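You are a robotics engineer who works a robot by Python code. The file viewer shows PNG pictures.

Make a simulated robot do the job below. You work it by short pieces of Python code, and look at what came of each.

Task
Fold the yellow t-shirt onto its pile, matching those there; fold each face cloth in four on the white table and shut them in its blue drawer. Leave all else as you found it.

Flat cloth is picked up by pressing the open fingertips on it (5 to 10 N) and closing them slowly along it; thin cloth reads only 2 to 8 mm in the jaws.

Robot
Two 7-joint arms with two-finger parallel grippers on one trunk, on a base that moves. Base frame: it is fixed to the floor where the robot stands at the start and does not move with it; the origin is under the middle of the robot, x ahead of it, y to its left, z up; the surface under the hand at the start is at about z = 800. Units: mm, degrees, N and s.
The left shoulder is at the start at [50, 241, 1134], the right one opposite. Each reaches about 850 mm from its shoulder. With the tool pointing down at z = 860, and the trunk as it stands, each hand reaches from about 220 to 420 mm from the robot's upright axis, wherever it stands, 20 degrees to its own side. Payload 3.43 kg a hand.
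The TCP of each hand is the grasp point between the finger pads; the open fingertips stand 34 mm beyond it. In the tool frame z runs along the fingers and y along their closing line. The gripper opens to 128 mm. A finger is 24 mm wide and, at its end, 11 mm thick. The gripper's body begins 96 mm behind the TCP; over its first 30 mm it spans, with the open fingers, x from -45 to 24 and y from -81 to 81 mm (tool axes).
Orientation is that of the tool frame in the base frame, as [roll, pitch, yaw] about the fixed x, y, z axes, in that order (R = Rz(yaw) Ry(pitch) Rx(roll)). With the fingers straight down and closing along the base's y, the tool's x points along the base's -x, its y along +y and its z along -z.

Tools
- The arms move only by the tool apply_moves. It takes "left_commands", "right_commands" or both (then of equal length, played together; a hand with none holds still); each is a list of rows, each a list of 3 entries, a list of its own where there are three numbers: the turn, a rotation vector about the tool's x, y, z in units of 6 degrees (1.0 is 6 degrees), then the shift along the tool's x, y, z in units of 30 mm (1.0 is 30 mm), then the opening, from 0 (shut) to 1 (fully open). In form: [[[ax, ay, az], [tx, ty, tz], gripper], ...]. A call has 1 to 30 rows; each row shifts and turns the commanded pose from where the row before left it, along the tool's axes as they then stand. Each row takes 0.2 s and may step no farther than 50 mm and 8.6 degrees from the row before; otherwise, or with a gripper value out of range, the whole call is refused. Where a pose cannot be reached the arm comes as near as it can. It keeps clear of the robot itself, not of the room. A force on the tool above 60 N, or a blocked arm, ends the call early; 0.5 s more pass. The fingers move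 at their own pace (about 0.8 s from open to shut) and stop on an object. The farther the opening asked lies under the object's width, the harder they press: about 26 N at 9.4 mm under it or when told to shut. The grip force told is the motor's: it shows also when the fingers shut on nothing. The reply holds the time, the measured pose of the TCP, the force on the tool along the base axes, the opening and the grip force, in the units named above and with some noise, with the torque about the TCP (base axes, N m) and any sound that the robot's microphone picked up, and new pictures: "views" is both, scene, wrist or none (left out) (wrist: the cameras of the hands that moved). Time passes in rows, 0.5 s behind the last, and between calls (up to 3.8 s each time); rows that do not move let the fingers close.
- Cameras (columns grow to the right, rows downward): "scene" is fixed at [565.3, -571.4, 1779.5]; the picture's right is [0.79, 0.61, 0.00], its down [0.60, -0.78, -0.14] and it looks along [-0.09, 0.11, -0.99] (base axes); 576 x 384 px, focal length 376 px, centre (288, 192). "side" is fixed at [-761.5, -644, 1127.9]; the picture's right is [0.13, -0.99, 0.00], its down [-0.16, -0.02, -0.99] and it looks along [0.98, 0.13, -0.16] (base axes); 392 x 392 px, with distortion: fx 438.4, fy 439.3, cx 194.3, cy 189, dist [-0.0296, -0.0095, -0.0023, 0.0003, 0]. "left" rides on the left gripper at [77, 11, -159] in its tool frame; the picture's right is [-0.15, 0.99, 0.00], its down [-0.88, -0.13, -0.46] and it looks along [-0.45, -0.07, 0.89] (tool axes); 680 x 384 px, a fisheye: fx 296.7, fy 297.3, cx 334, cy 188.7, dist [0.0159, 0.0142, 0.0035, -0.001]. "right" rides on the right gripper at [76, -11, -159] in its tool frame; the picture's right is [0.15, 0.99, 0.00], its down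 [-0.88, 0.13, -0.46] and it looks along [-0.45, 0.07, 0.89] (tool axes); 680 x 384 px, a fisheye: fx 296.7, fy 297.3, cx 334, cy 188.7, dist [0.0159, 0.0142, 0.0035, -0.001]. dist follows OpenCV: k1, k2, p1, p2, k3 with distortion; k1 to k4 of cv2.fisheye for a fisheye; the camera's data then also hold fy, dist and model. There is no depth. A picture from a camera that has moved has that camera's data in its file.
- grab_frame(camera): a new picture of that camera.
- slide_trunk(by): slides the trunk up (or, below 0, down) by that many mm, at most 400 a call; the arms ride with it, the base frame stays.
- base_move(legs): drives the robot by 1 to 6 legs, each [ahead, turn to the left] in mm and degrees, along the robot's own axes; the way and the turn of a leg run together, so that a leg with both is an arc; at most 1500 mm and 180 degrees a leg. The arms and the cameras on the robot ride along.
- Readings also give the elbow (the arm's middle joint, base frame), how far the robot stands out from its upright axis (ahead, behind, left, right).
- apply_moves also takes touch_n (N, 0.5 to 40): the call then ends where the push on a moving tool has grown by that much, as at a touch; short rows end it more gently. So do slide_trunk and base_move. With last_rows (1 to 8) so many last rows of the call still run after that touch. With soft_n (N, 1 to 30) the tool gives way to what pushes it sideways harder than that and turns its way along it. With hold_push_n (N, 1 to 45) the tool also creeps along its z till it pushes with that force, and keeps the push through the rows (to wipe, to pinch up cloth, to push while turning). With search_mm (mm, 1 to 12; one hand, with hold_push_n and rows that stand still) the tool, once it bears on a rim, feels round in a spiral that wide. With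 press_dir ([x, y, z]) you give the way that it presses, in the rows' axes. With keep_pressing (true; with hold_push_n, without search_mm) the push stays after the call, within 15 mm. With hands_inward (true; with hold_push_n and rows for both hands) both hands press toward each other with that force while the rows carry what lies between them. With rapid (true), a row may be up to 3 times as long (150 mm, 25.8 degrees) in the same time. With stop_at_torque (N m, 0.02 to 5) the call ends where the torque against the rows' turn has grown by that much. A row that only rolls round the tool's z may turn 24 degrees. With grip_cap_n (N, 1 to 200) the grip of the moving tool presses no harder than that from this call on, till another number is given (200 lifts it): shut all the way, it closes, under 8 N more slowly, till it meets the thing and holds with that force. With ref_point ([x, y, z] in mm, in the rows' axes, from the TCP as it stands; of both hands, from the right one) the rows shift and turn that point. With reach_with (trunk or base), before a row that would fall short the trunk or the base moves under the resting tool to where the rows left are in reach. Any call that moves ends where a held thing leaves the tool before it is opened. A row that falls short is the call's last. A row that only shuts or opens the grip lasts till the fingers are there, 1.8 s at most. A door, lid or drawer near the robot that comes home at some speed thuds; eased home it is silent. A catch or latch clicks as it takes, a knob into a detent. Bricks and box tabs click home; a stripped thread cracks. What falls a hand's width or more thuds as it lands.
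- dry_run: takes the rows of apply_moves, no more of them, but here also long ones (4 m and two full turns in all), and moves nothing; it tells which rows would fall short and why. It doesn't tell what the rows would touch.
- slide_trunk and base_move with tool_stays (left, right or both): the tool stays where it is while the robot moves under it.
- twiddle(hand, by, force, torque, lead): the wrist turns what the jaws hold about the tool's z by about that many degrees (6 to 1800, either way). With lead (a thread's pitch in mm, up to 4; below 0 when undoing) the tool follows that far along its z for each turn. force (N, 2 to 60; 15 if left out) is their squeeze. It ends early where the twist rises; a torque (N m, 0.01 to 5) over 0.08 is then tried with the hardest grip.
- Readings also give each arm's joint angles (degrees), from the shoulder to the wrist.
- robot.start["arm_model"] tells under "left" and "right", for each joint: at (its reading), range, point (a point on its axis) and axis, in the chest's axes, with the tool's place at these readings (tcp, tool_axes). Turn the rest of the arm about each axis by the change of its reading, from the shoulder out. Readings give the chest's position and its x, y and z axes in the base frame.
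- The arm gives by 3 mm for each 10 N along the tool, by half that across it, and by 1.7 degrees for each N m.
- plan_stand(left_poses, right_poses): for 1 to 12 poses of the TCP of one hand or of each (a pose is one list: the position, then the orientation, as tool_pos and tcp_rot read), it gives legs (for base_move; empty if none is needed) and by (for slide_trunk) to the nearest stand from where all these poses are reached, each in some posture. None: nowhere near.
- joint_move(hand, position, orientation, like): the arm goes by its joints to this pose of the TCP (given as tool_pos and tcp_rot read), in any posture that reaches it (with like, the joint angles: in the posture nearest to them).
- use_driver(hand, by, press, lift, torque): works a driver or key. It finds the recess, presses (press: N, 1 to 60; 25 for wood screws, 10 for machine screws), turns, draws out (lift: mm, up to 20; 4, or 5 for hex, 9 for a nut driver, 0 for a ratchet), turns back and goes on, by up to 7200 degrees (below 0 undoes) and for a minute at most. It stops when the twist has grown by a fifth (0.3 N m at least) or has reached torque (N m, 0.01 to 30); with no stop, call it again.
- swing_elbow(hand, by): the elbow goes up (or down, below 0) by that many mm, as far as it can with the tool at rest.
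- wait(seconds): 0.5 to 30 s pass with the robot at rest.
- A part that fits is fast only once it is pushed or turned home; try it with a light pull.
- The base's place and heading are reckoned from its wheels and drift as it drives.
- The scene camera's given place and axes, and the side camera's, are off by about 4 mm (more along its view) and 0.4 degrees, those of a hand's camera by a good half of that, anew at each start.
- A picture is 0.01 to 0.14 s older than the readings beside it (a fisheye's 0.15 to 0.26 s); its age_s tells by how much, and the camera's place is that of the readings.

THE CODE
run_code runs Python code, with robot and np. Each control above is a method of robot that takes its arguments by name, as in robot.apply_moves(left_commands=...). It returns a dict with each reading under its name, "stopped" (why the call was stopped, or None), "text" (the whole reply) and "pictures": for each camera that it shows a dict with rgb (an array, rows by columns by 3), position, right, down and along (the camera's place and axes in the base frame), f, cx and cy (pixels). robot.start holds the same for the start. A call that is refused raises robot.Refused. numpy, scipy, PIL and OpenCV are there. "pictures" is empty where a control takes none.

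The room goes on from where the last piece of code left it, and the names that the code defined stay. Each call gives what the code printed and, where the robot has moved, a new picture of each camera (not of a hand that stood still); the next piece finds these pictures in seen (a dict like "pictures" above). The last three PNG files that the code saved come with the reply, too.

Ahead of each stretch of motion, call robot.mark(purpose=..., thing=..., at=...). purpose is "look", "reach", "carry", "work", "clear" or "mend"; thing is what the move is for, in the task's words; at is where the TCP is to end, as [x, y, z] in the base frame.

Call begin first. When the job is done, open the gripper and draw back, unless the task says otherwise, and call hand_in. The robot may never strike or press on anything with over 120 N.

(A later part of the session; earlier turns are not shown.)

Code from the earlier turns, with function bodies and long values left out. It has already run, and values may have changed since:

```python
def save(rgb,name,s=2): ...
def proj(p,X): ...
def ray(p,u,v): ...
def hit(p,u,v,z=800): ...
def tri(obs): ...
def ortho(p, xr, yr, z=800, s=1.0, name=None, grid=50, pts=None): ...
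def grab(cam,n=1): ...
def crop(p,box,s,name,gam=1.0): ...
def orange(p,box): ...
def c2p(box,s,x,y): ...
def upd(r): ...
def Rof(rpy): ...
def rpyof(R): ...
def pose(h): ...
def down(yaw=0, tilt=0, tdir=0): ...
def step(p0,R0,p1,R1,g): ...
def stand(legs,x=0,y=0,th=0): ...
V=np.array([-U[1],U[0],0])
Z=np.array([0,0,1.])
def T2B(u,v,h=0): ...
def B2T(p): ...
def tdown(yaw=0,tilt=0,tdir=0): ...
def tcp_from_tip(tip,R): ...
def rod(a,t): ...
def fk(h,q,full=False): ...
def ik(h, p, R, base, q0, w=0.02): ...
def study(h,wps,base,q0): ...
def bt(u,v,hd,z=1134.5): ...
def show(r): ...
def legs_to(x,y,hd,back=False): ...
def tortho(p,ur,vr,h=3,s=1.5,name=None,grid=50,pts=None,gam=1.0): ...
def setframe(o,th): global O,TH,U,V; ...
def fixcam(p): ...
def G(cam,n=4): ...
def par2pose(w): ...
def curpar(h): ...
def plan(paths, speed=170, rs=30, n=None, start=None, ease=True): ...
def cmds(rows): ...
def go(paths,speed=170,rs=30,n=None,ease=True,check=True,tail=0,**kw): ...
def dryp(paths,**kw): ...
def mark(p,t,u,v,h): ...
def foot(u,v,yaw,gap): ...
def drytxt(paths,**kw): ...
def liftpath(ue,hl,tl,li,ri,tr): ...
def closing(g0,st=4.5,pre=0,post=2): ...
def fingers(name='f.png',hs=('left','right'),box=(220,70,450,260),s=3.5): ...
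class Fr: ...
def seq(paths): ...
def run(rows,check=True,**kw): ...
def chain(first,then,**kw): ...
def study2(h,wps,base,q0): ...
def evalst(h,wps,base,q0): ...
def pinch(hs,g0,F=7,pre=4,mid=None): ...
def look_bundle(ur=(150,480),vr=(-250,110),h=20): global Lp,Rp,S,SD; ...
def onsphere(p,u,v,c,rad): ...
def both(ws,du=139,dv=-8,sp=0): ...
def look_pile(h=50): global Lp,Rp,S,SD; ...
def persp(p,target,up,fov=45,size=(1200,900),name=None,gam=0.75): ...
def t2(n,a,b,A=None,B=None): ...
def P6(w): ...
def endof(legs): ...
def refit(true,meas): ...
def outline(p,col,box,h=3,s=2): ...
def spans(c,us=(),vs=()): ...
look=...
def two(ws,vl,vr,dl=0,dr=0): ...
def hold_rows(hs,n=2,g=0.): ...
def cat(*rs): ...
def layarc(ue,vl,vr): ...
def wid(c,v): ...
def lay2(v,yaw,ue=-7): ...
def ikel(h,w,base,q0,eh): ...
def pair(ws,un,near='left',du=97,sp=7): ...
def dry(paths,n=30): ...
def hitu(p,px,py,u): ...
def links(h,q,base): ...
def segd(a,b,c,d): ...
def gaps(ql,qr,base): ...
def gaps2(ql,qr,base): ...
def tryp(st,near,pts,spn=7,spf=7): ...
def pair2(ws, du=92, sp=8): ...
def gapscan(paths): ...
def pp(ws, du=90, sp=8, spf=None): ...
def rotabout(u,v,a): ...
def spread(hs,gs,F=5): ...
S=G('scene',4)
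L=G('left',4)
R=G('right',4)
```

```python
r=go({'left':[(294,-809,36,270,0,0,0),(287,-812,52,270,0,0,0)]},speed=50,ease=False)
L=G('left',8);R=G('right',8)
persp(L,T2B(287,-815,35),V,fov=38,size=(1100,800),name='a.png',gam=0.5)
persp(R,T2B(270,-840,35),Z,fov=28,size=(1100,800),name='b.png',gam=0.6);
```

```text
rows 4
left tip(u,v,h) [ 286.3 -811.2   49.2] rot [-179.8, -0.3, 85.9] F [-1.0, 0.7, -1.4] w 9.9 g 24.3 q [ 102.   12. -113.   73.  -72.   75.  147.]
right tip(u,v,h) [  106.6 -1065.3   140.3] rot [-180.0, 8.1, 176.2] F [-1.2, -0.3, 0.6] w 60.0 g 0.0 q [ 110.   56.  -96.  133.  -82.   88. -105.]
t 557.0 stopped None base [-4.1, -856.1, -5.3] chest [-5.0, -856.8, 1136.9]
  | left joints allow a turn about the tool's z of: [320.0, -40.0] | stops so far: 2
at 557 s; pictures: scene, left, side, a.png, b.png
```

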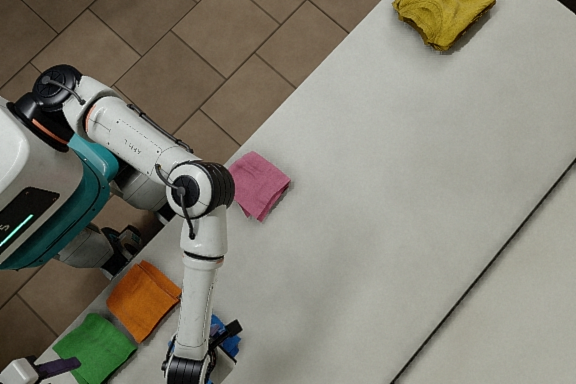

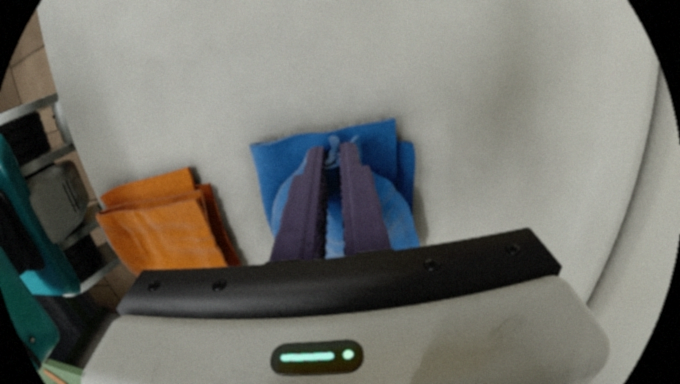

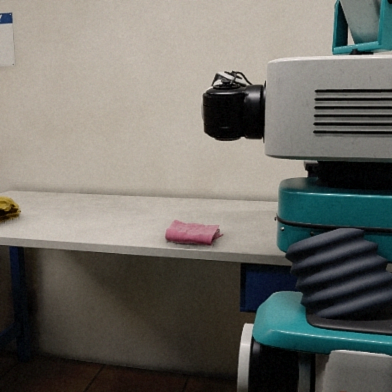

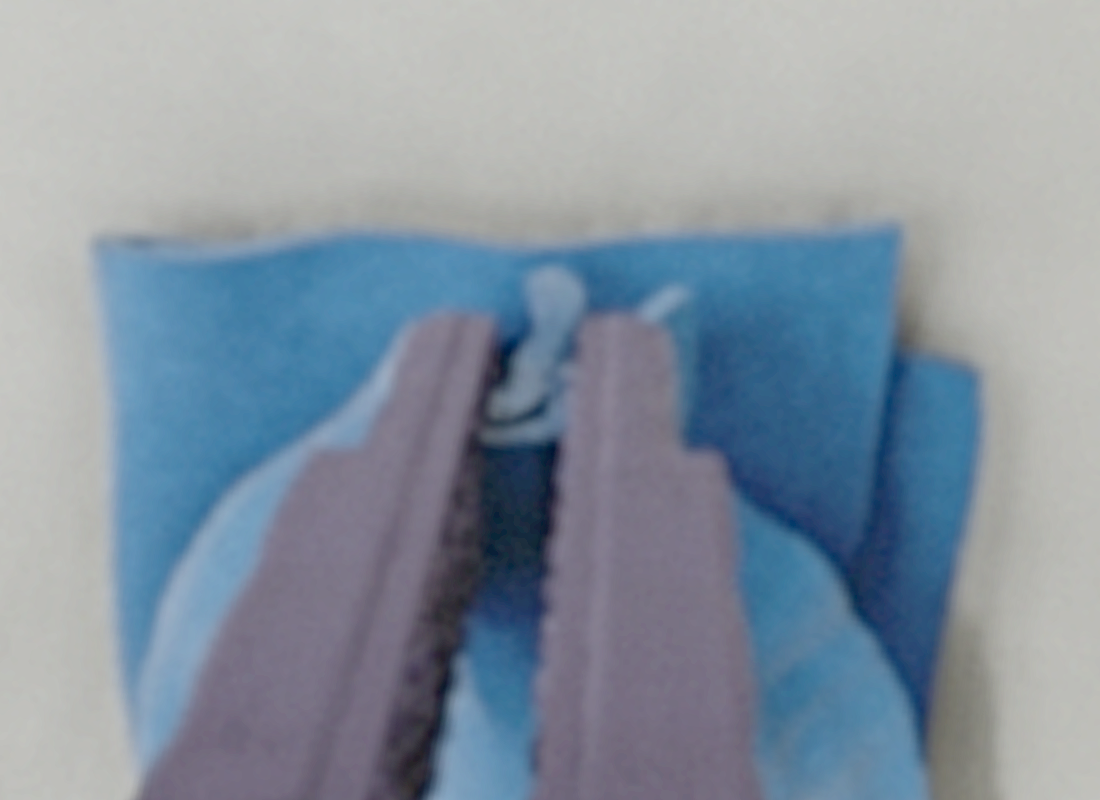

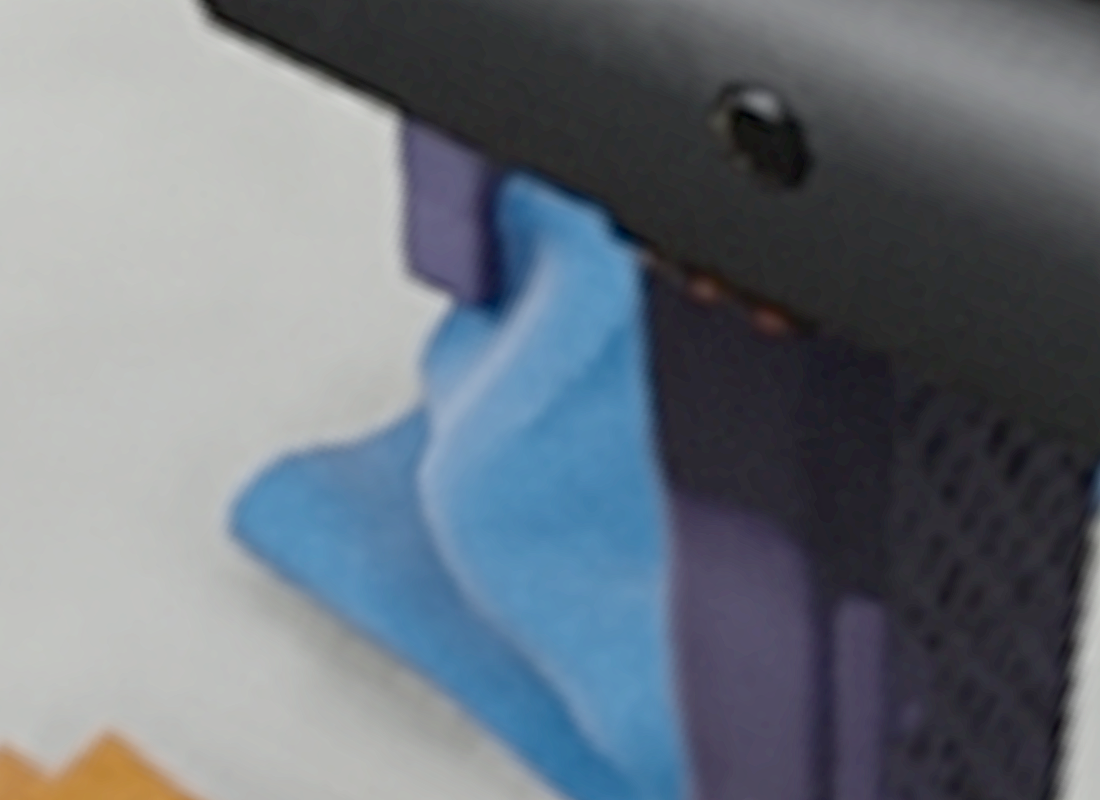

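```python
r=go({'left':[(280,-820,72,270,0,0,0),(274,-816,70,270,0,0,0)]},speed=50,ease=False)
L=G('left',4);R=G('right',4)
persp(L,T2B(276,-815,55),V,fov=38,size=(1100,800),name='a.png',gam=0.5)
persp(R,T2B(270,-840,45),Z,fov=28,size=(1100,800),name='b.png',gam=0.6);
```

```text
rows 4
left tip(u,v,h) [ 274.1 -816.7   70.4] rot [-179.8, 0.5, 85.8] F [-0.4, 0.9, 0.0] w 9.9 g 24.4 q [ 105.   14. -112.   77.  -71.   76.  149.]
right tip(u,v,h) [  106.6 -1065.2   140.2] rot [-180.0, 8.1, 176.2] F [-1.3, -0.4, 0.6] w 60.0 g 0.0 q [ 110.   56.  -96.  133.  -82.   88. -105.]
t 558.1 stopped None base [-4.1, -856.1, -5.3] chest [-4.9, -856.7, 1136.9]
  | left joints allow a turn about the tool's z of: [320.0, -20.0] | stops so far: 2
at 558 s; pictures: scene, left, side, a.png, b.png
```

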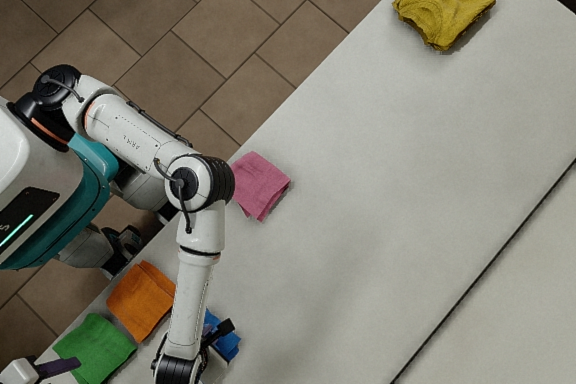

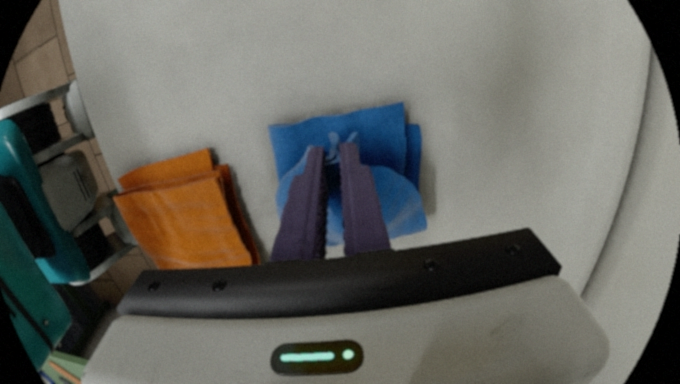

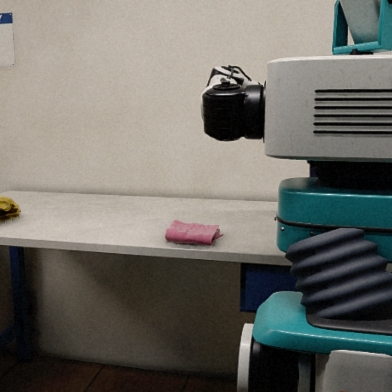

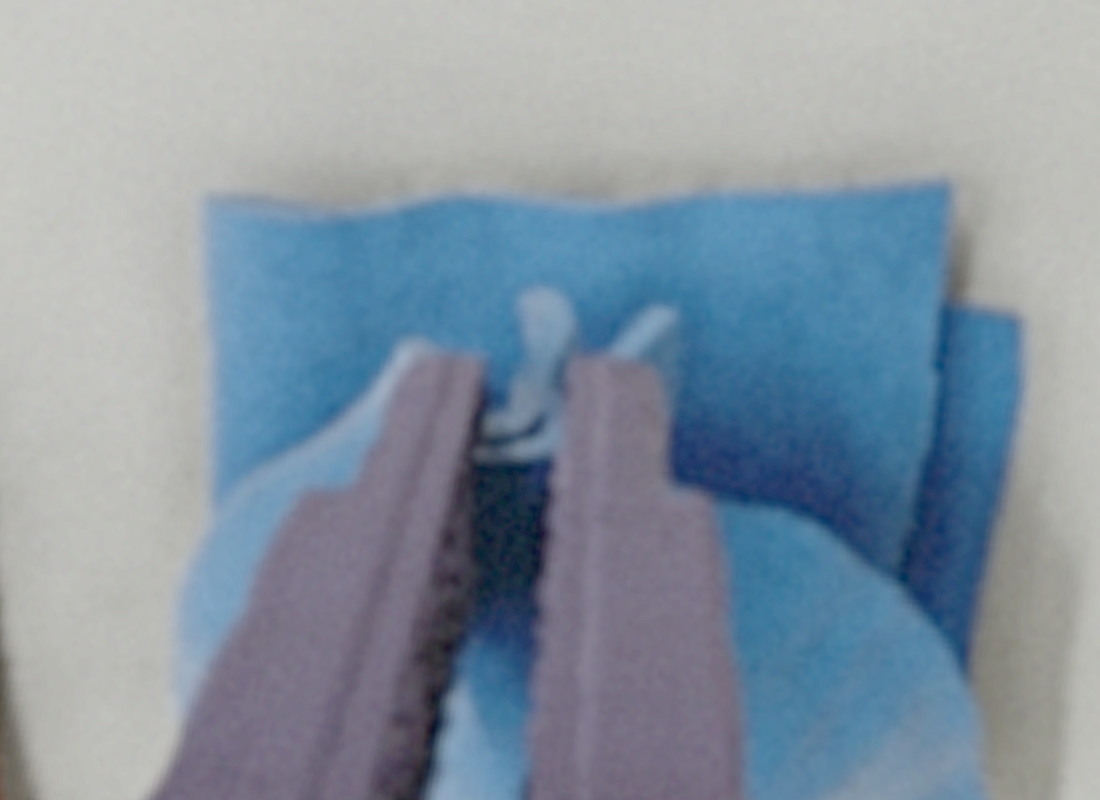

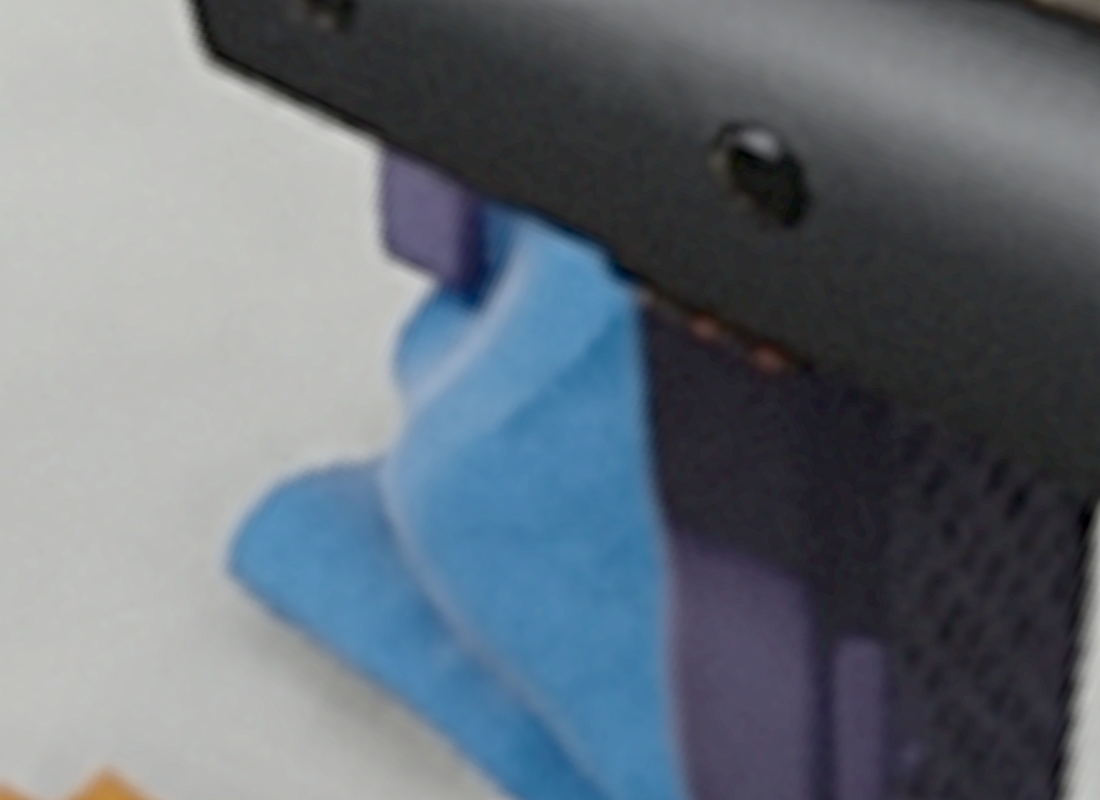

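```python
r=run(seq({'left':[(281,-815,67,270,0,0,0),(286,-813,62,270,0,0,0),(286,-812,61,270,0,0,22),(286,-812,60,270,0,0,34),(286,-812,59,270,0,0,48),(286,-812,60,270,0,0,62),(286,-812,61,270,0,0,72)]}))
L=G('left',4);R=G('right',4)
look(((180,380),(-960,-760)),h=10,s=3,cams=(L,R))
persp(R,T2B(270,-850,25),Z,fov=28,size=(1100,800),name='b.png',gam=0.6);
```

```text
rows 7
left tip(u,v,h) [ 286.6 -811.7   60.6] rot [179.9, 0.0, 86.4] F [-0.4, 0.2, -1.9] w 72.3 g 0.1 q [ 103.   13. -112.   74.  -72.   76.  148.]
right tip(u,v,h) [  106.6 -1065.3   140.2] rot [-180.0, 8.1, 176.2] F [-1.2, -0.5, 0.6] w 60.0 g 0.1 q [ 110.   56.  -96.  133.  -82.   88. -105.]
t 559.9 stopped None base [-4.1, -856.1, -5.3] chest [-4.9, -856.8, 1136.9]
  | left joints allow a turn about the tool's z of: [320.0, -40.0] | stops so far: 2
at 560 s; pictures: scene, left, side, o.png, b.png
```

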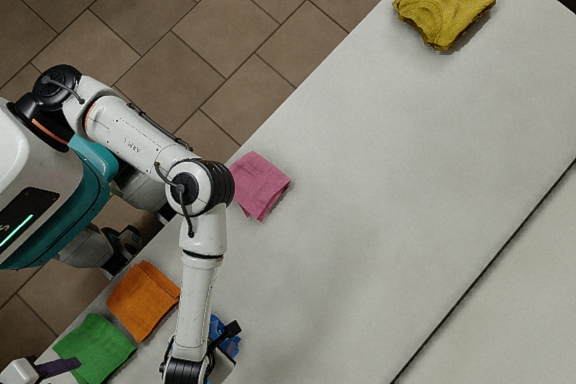

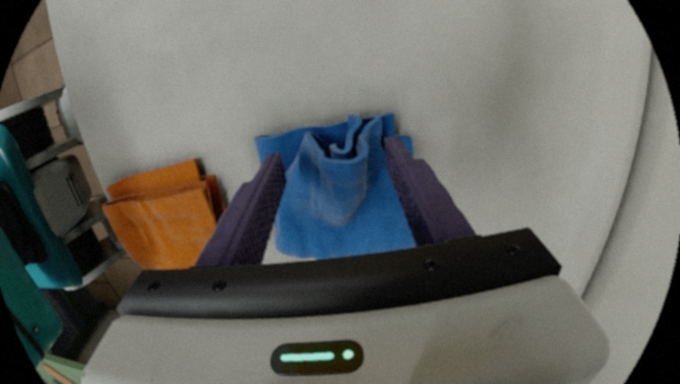

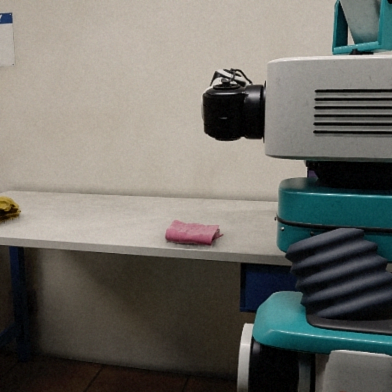

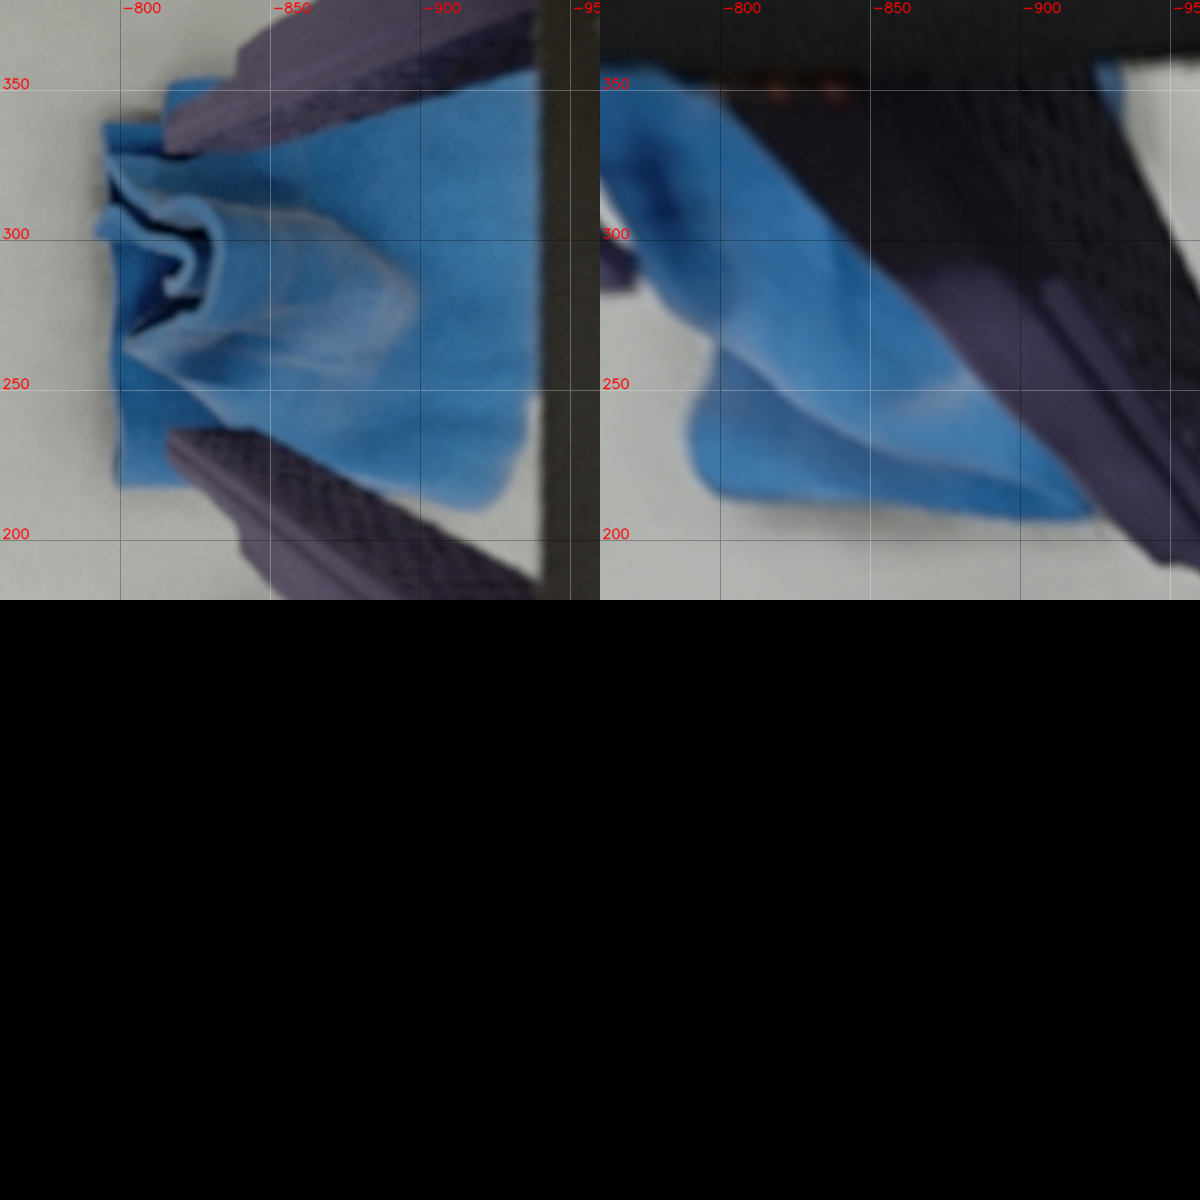

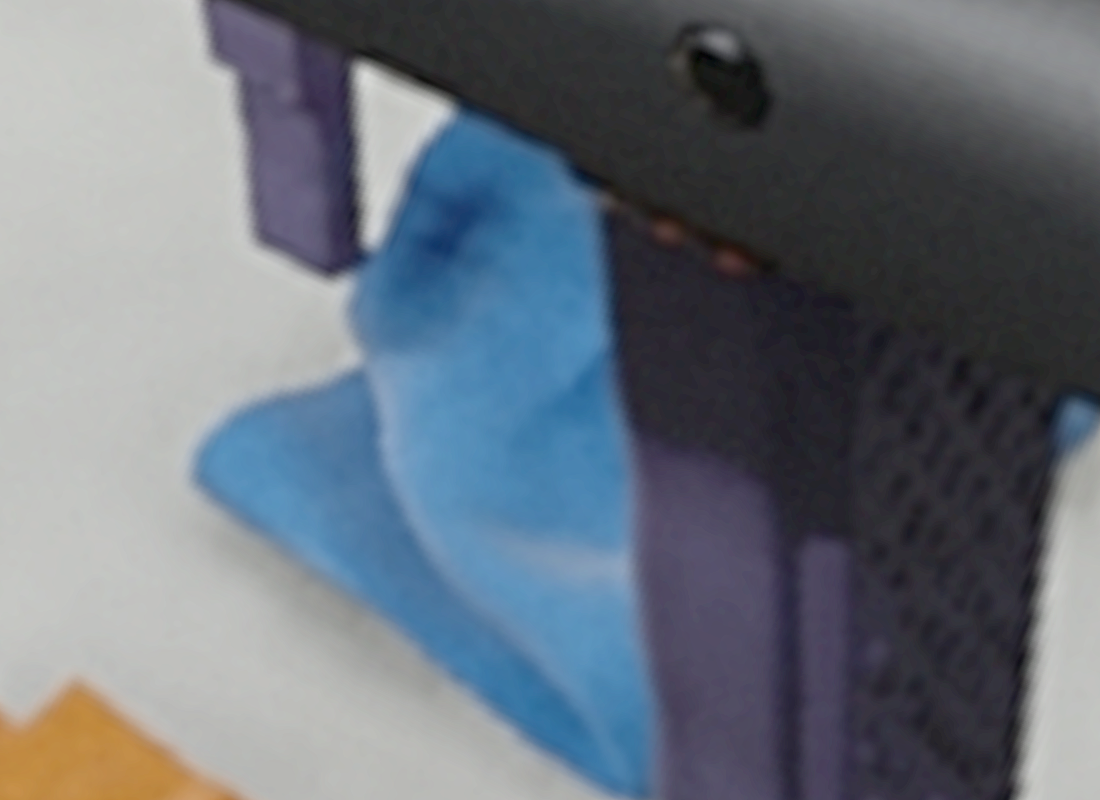

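```python
r=go({'left':[(286,-785,60,270,0,-12,66),(286,-768,42,270,0,-30,10),(286,-785,24,270,0,-42,0)]},speed=70,rs=30)
L=G('left',4);R=G('right',4)
persp(L,T2B(286,-815,25),Z,fov=44,size=(1100,800),name='a.png',gam=0.5)
persp(R,T2B(270,-820,25),Z,fov=28,size=(1100,800),name='b.png',gam=0.6);
```

```text
rows 10
left tip(u,v,h) [ 286.1 -784.6   24.9] rot [179.4, 41.9, 85.5] F [-1.8, 0.9, 0.1] w 0.0 g 20.2 q [ 82.  43. -97.  82. -55.  53. 113.]
right tip(u,v,h) [  106.5 -1065.4   140.2] rot [-180.0, 8.1, 176.2] F [-1.4, -0.3, 0.6] w 60.0 g 0.0 q [ 110.   56.  -96.  133.  -82.   88. -105.]
t 562.3 stopped None base [-4.1, -856.1, -5.3] chest [-5.0, -856.9, 1137.0]
  | left joints allow a turn about the tool's z of: [290.0, -90.0] | stops so far: 2
at 562 s; pictures: scene, left, side, a.png, b.png
```

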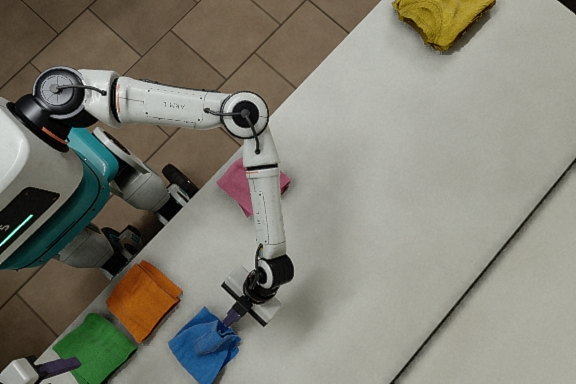

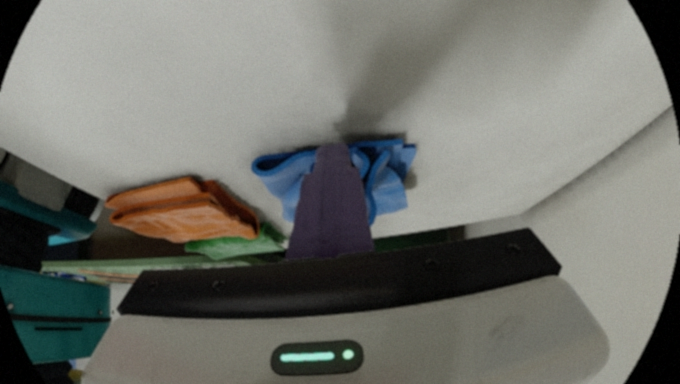

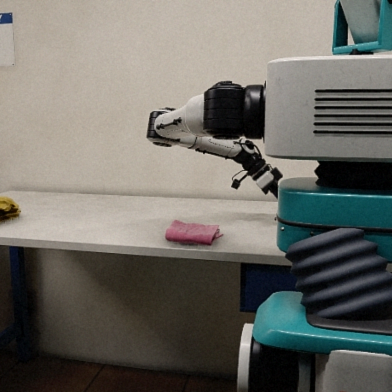

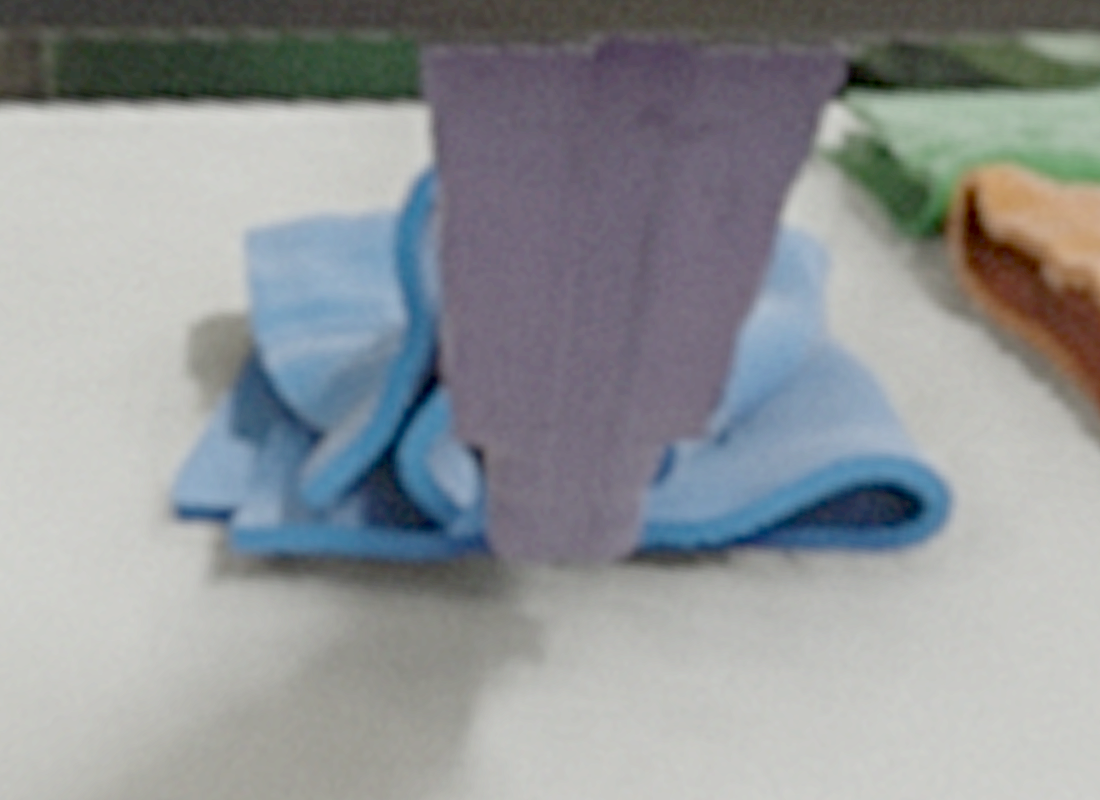

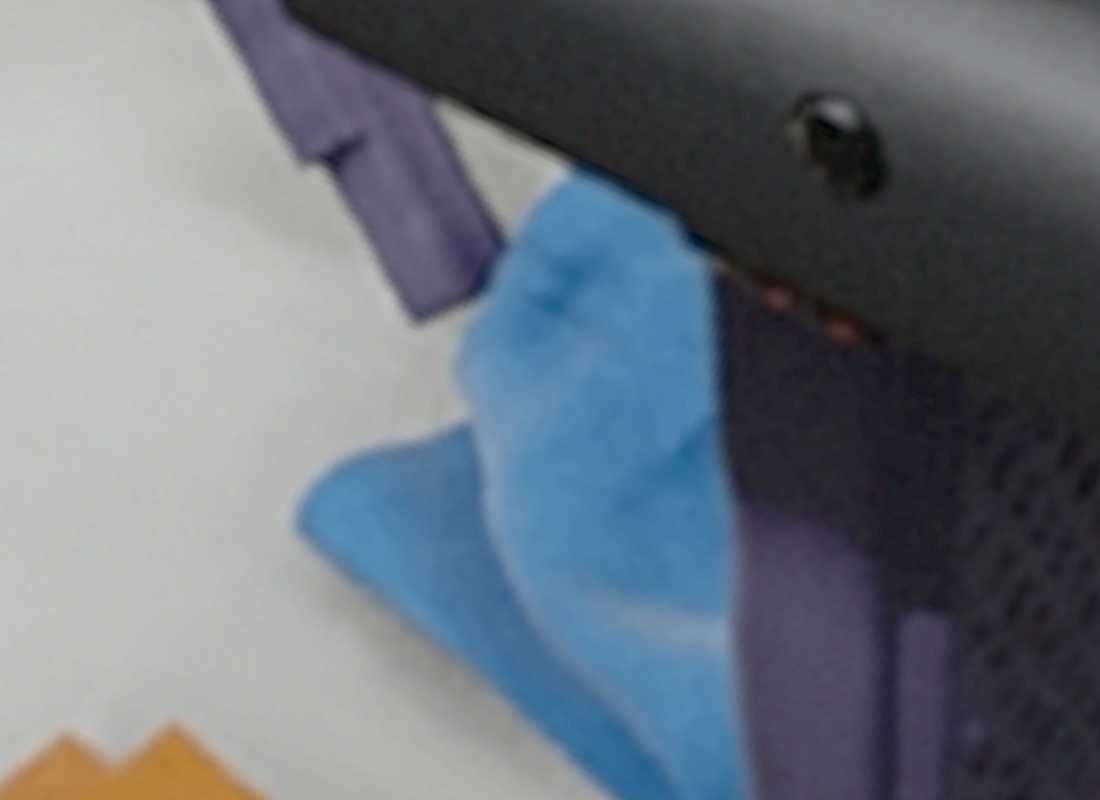

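```python
mark('mend','blue face cloth',282,-818,22)
r=go({'left':[(284,-800,23,270,0,-42,0),(284,-819,22,270,0,-42,0)]},speed=45)
L=G('left',4)
persp(L,T2B(286,-815,25),Z,fov=50,size=(1100,700),name='a.png',gam=0.5)
r=run(seq({'left':[(284,-819,22.3,270,0,-42,14),(283,-819,22.6,270,0,-42,28),(282.5,-819,23,270,0,-42,42),(282,-819,23.5,270,0,-42,56),(281,-819,24,270,0,-42,68)]}))
L=G('left',4);R=G('right',4)
persp(L,T2B(286,-815,25),Z,fov=56,size=(1100,700),name='b.png',gam=0.5)
S=G('scene',4);look(((180,380),(-960,-760)),h=10,s=2.5,cams=(S,R))
```

```text
rows 6
left tip(u,v,h) [ 283.6 -819.4   21.6] rot [-179.6, 41.8, 86.2] F [-2.8, 1.2, -0.4] w 0.0 g 20.0 q [ 82.  39. -98.  82. -57.  50. 117.]
right tip(u,v,h) [  106.6 -1065.3   140.2] rot [-180.0, 8.1, 176.2] F [-1.3, -0.3, 0.7] w 60.0 g 0.1 q [ 110.   56.  -96.  133.  -82.   88. -105.]
t 563.8 stopped None base [-4.1, -856.1, -5.3] chest [-4.9, -856.9, 1136.9]
  | left joints allow a turn about the tool's z of: [290.0, -90.0] | stops so far: 2
rows 5
left tip(u,v,h) [ 281.7 -818.3   23.6] rot [179.9, 42.2, 85.9] F [-2.2, 0.3, -0.8] w 68.4 g 0.1 q [ 82.  40. -98.  83. -57.  50. 117.]
right tip(u,v,h) [  106.6 -1065.3   140.2] rot [-180.0, 8.1, 176.2] F [-1.4, -0.3, 0.7] w 60.0 g 0.1 q [ 110.   56.  -96.  133.  -82.   88. -105.]
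t 570.0 stopped None base [-4.1, -856.1, -5.3] chest [-5.0, -856.8, 1136.9]
  | left joints allow a turn about the tool's z of: [290.0, -90.0] | stops so far: 2
at 570 s; pictures: scene, left, side, a.png, b.png, o.png
```

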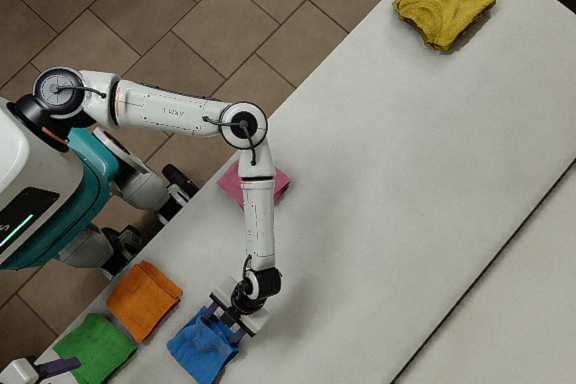

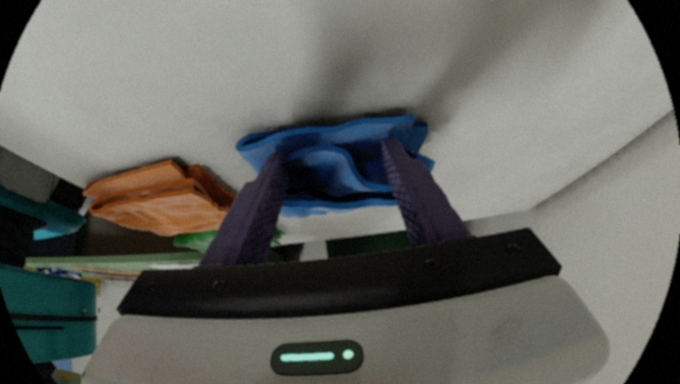

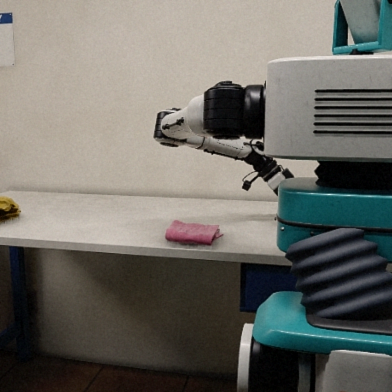

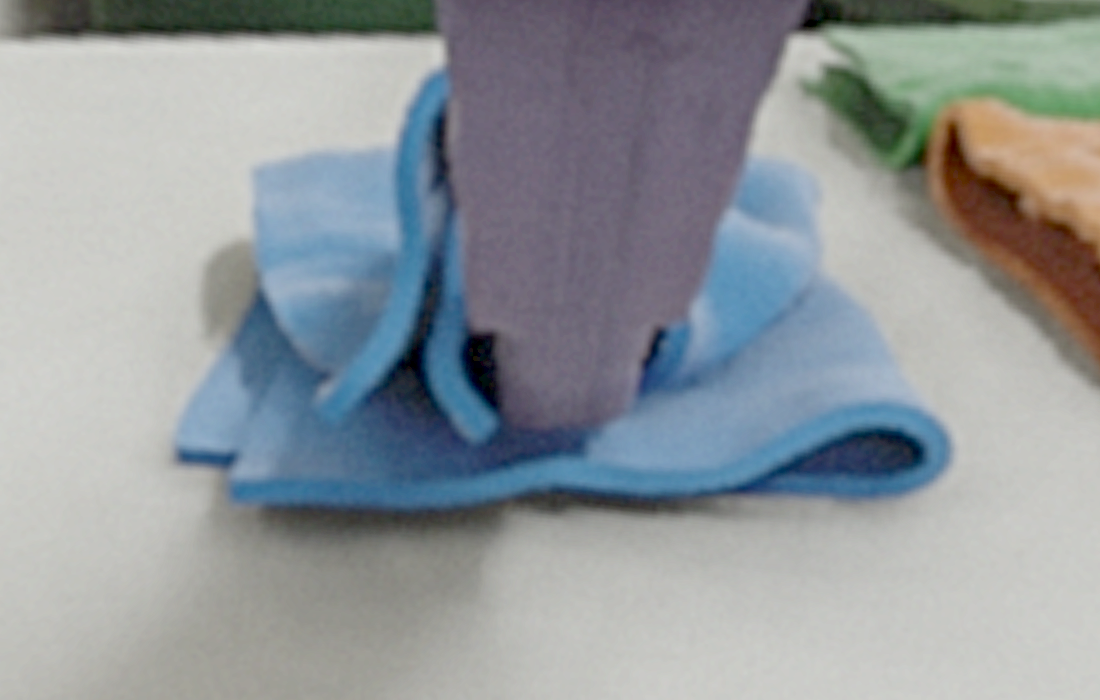

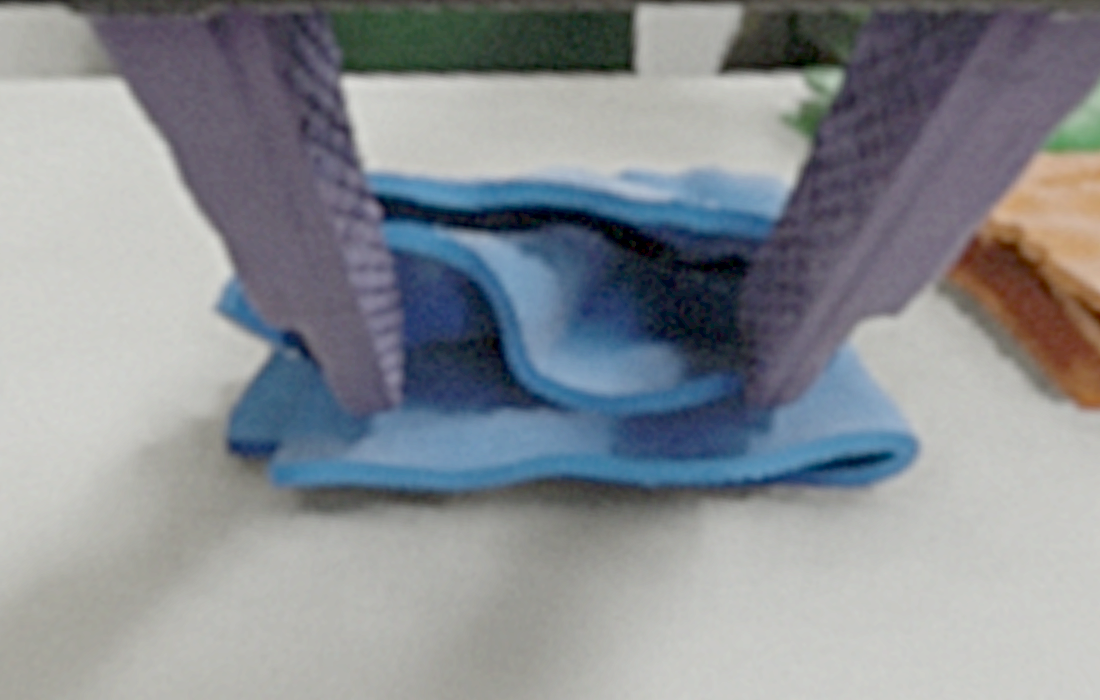

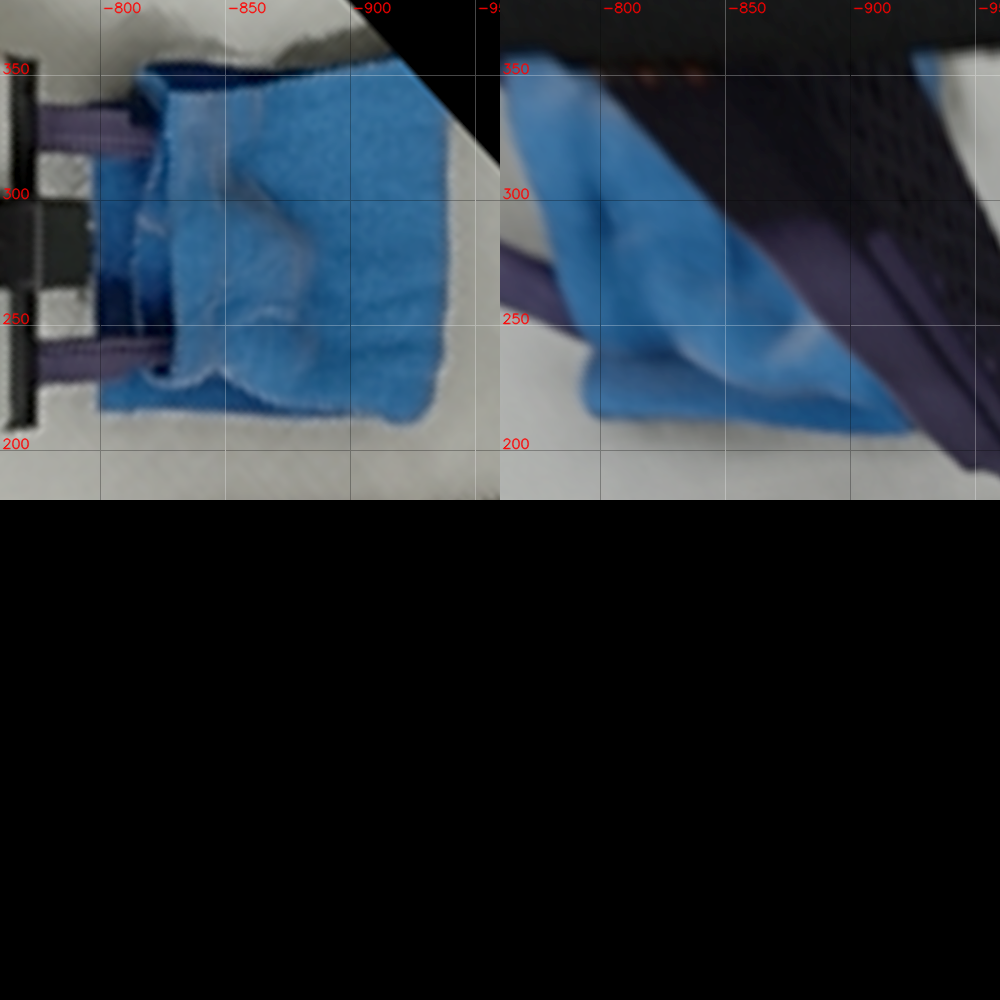

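```python
r=run(seq({'left':[(281,-818.5,23,270,0,-42,80),(281,-818,22,270,0,-42,92),(281,-817.5,21.5,270,0,-42,98)]}))
L=G('left',4)
persp(L,T2B(283,-815,25),Z,fov=60,size=(1100,700),name='a.png',gam=0.5)
r=go({'left':[(281,-795,21,270,0,-42,96),(281,-768,30,270,0,-38,90),(281,-760,60,270,0,-25,88)]},speed=70)
L=G('left',4);R=G('right',4);S=G('scene',4)
persp(L,T2B(283,-830,15),Z,fov=48,size=(1100,700),name='b.png',gam=0.5)
look(((180,380),(-960,-760)),h=10,s=2.5,cams=(S,R,L))
```

```text
rows 3
left tip(u,v,h) [ 280.4 -817.9   22.6] rot [179.9, 42.1, 86.0] F [-1.9, -0.2, -0.9] w 98.4 g 0.0 q [ 82.  40. -98.  83. -57.  50. 117.]
right tip(u,v,h) [  106.6 -1065.3   140.2] rot [-180.0, 8.1, 176.2] F [-1.5, -0.2, 0.7] w 60.0 g 0.0 q [ 110.   56.  -96.  133.  -82.   88. -105.]
t 570.7 stopped None base [-4.1, -856.1, -5.3] chest [-4.9, -856.8, 1136.9]
  | left joints allow a turn about the tool's z of: [290.0, -90.0] | stops so far: 2
rows 8
left tip(u,v,h) [ 281.9 -759.7   60.1] rot [-179.9, 24.8, 85.9] F [-1.9, -0.4, -1.1] w 89.4 g 0.0 q [  95.   39. -104.   86.  -66.   63.  131.]
right tip(u,v,h) [  106.6 -1065.2   140.2] rot [-180.0, 8.1, 176.2] F [-1.5, -0.4, 0.6] w 60.0 g 0.0 q [ 110.   56.  -96.  133.  -82.   88. -105.]
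t 572.9 stopped None base [-4.1, -856.1, -5.3] chest [-4.9, -856.8, 1136.9]
  | left joints allow a turn about the tool's z of: [300.0, -60.0] | stops so far: 2
at 573 s; pictures: scene, left, side, a.png, b.png, o.png
```

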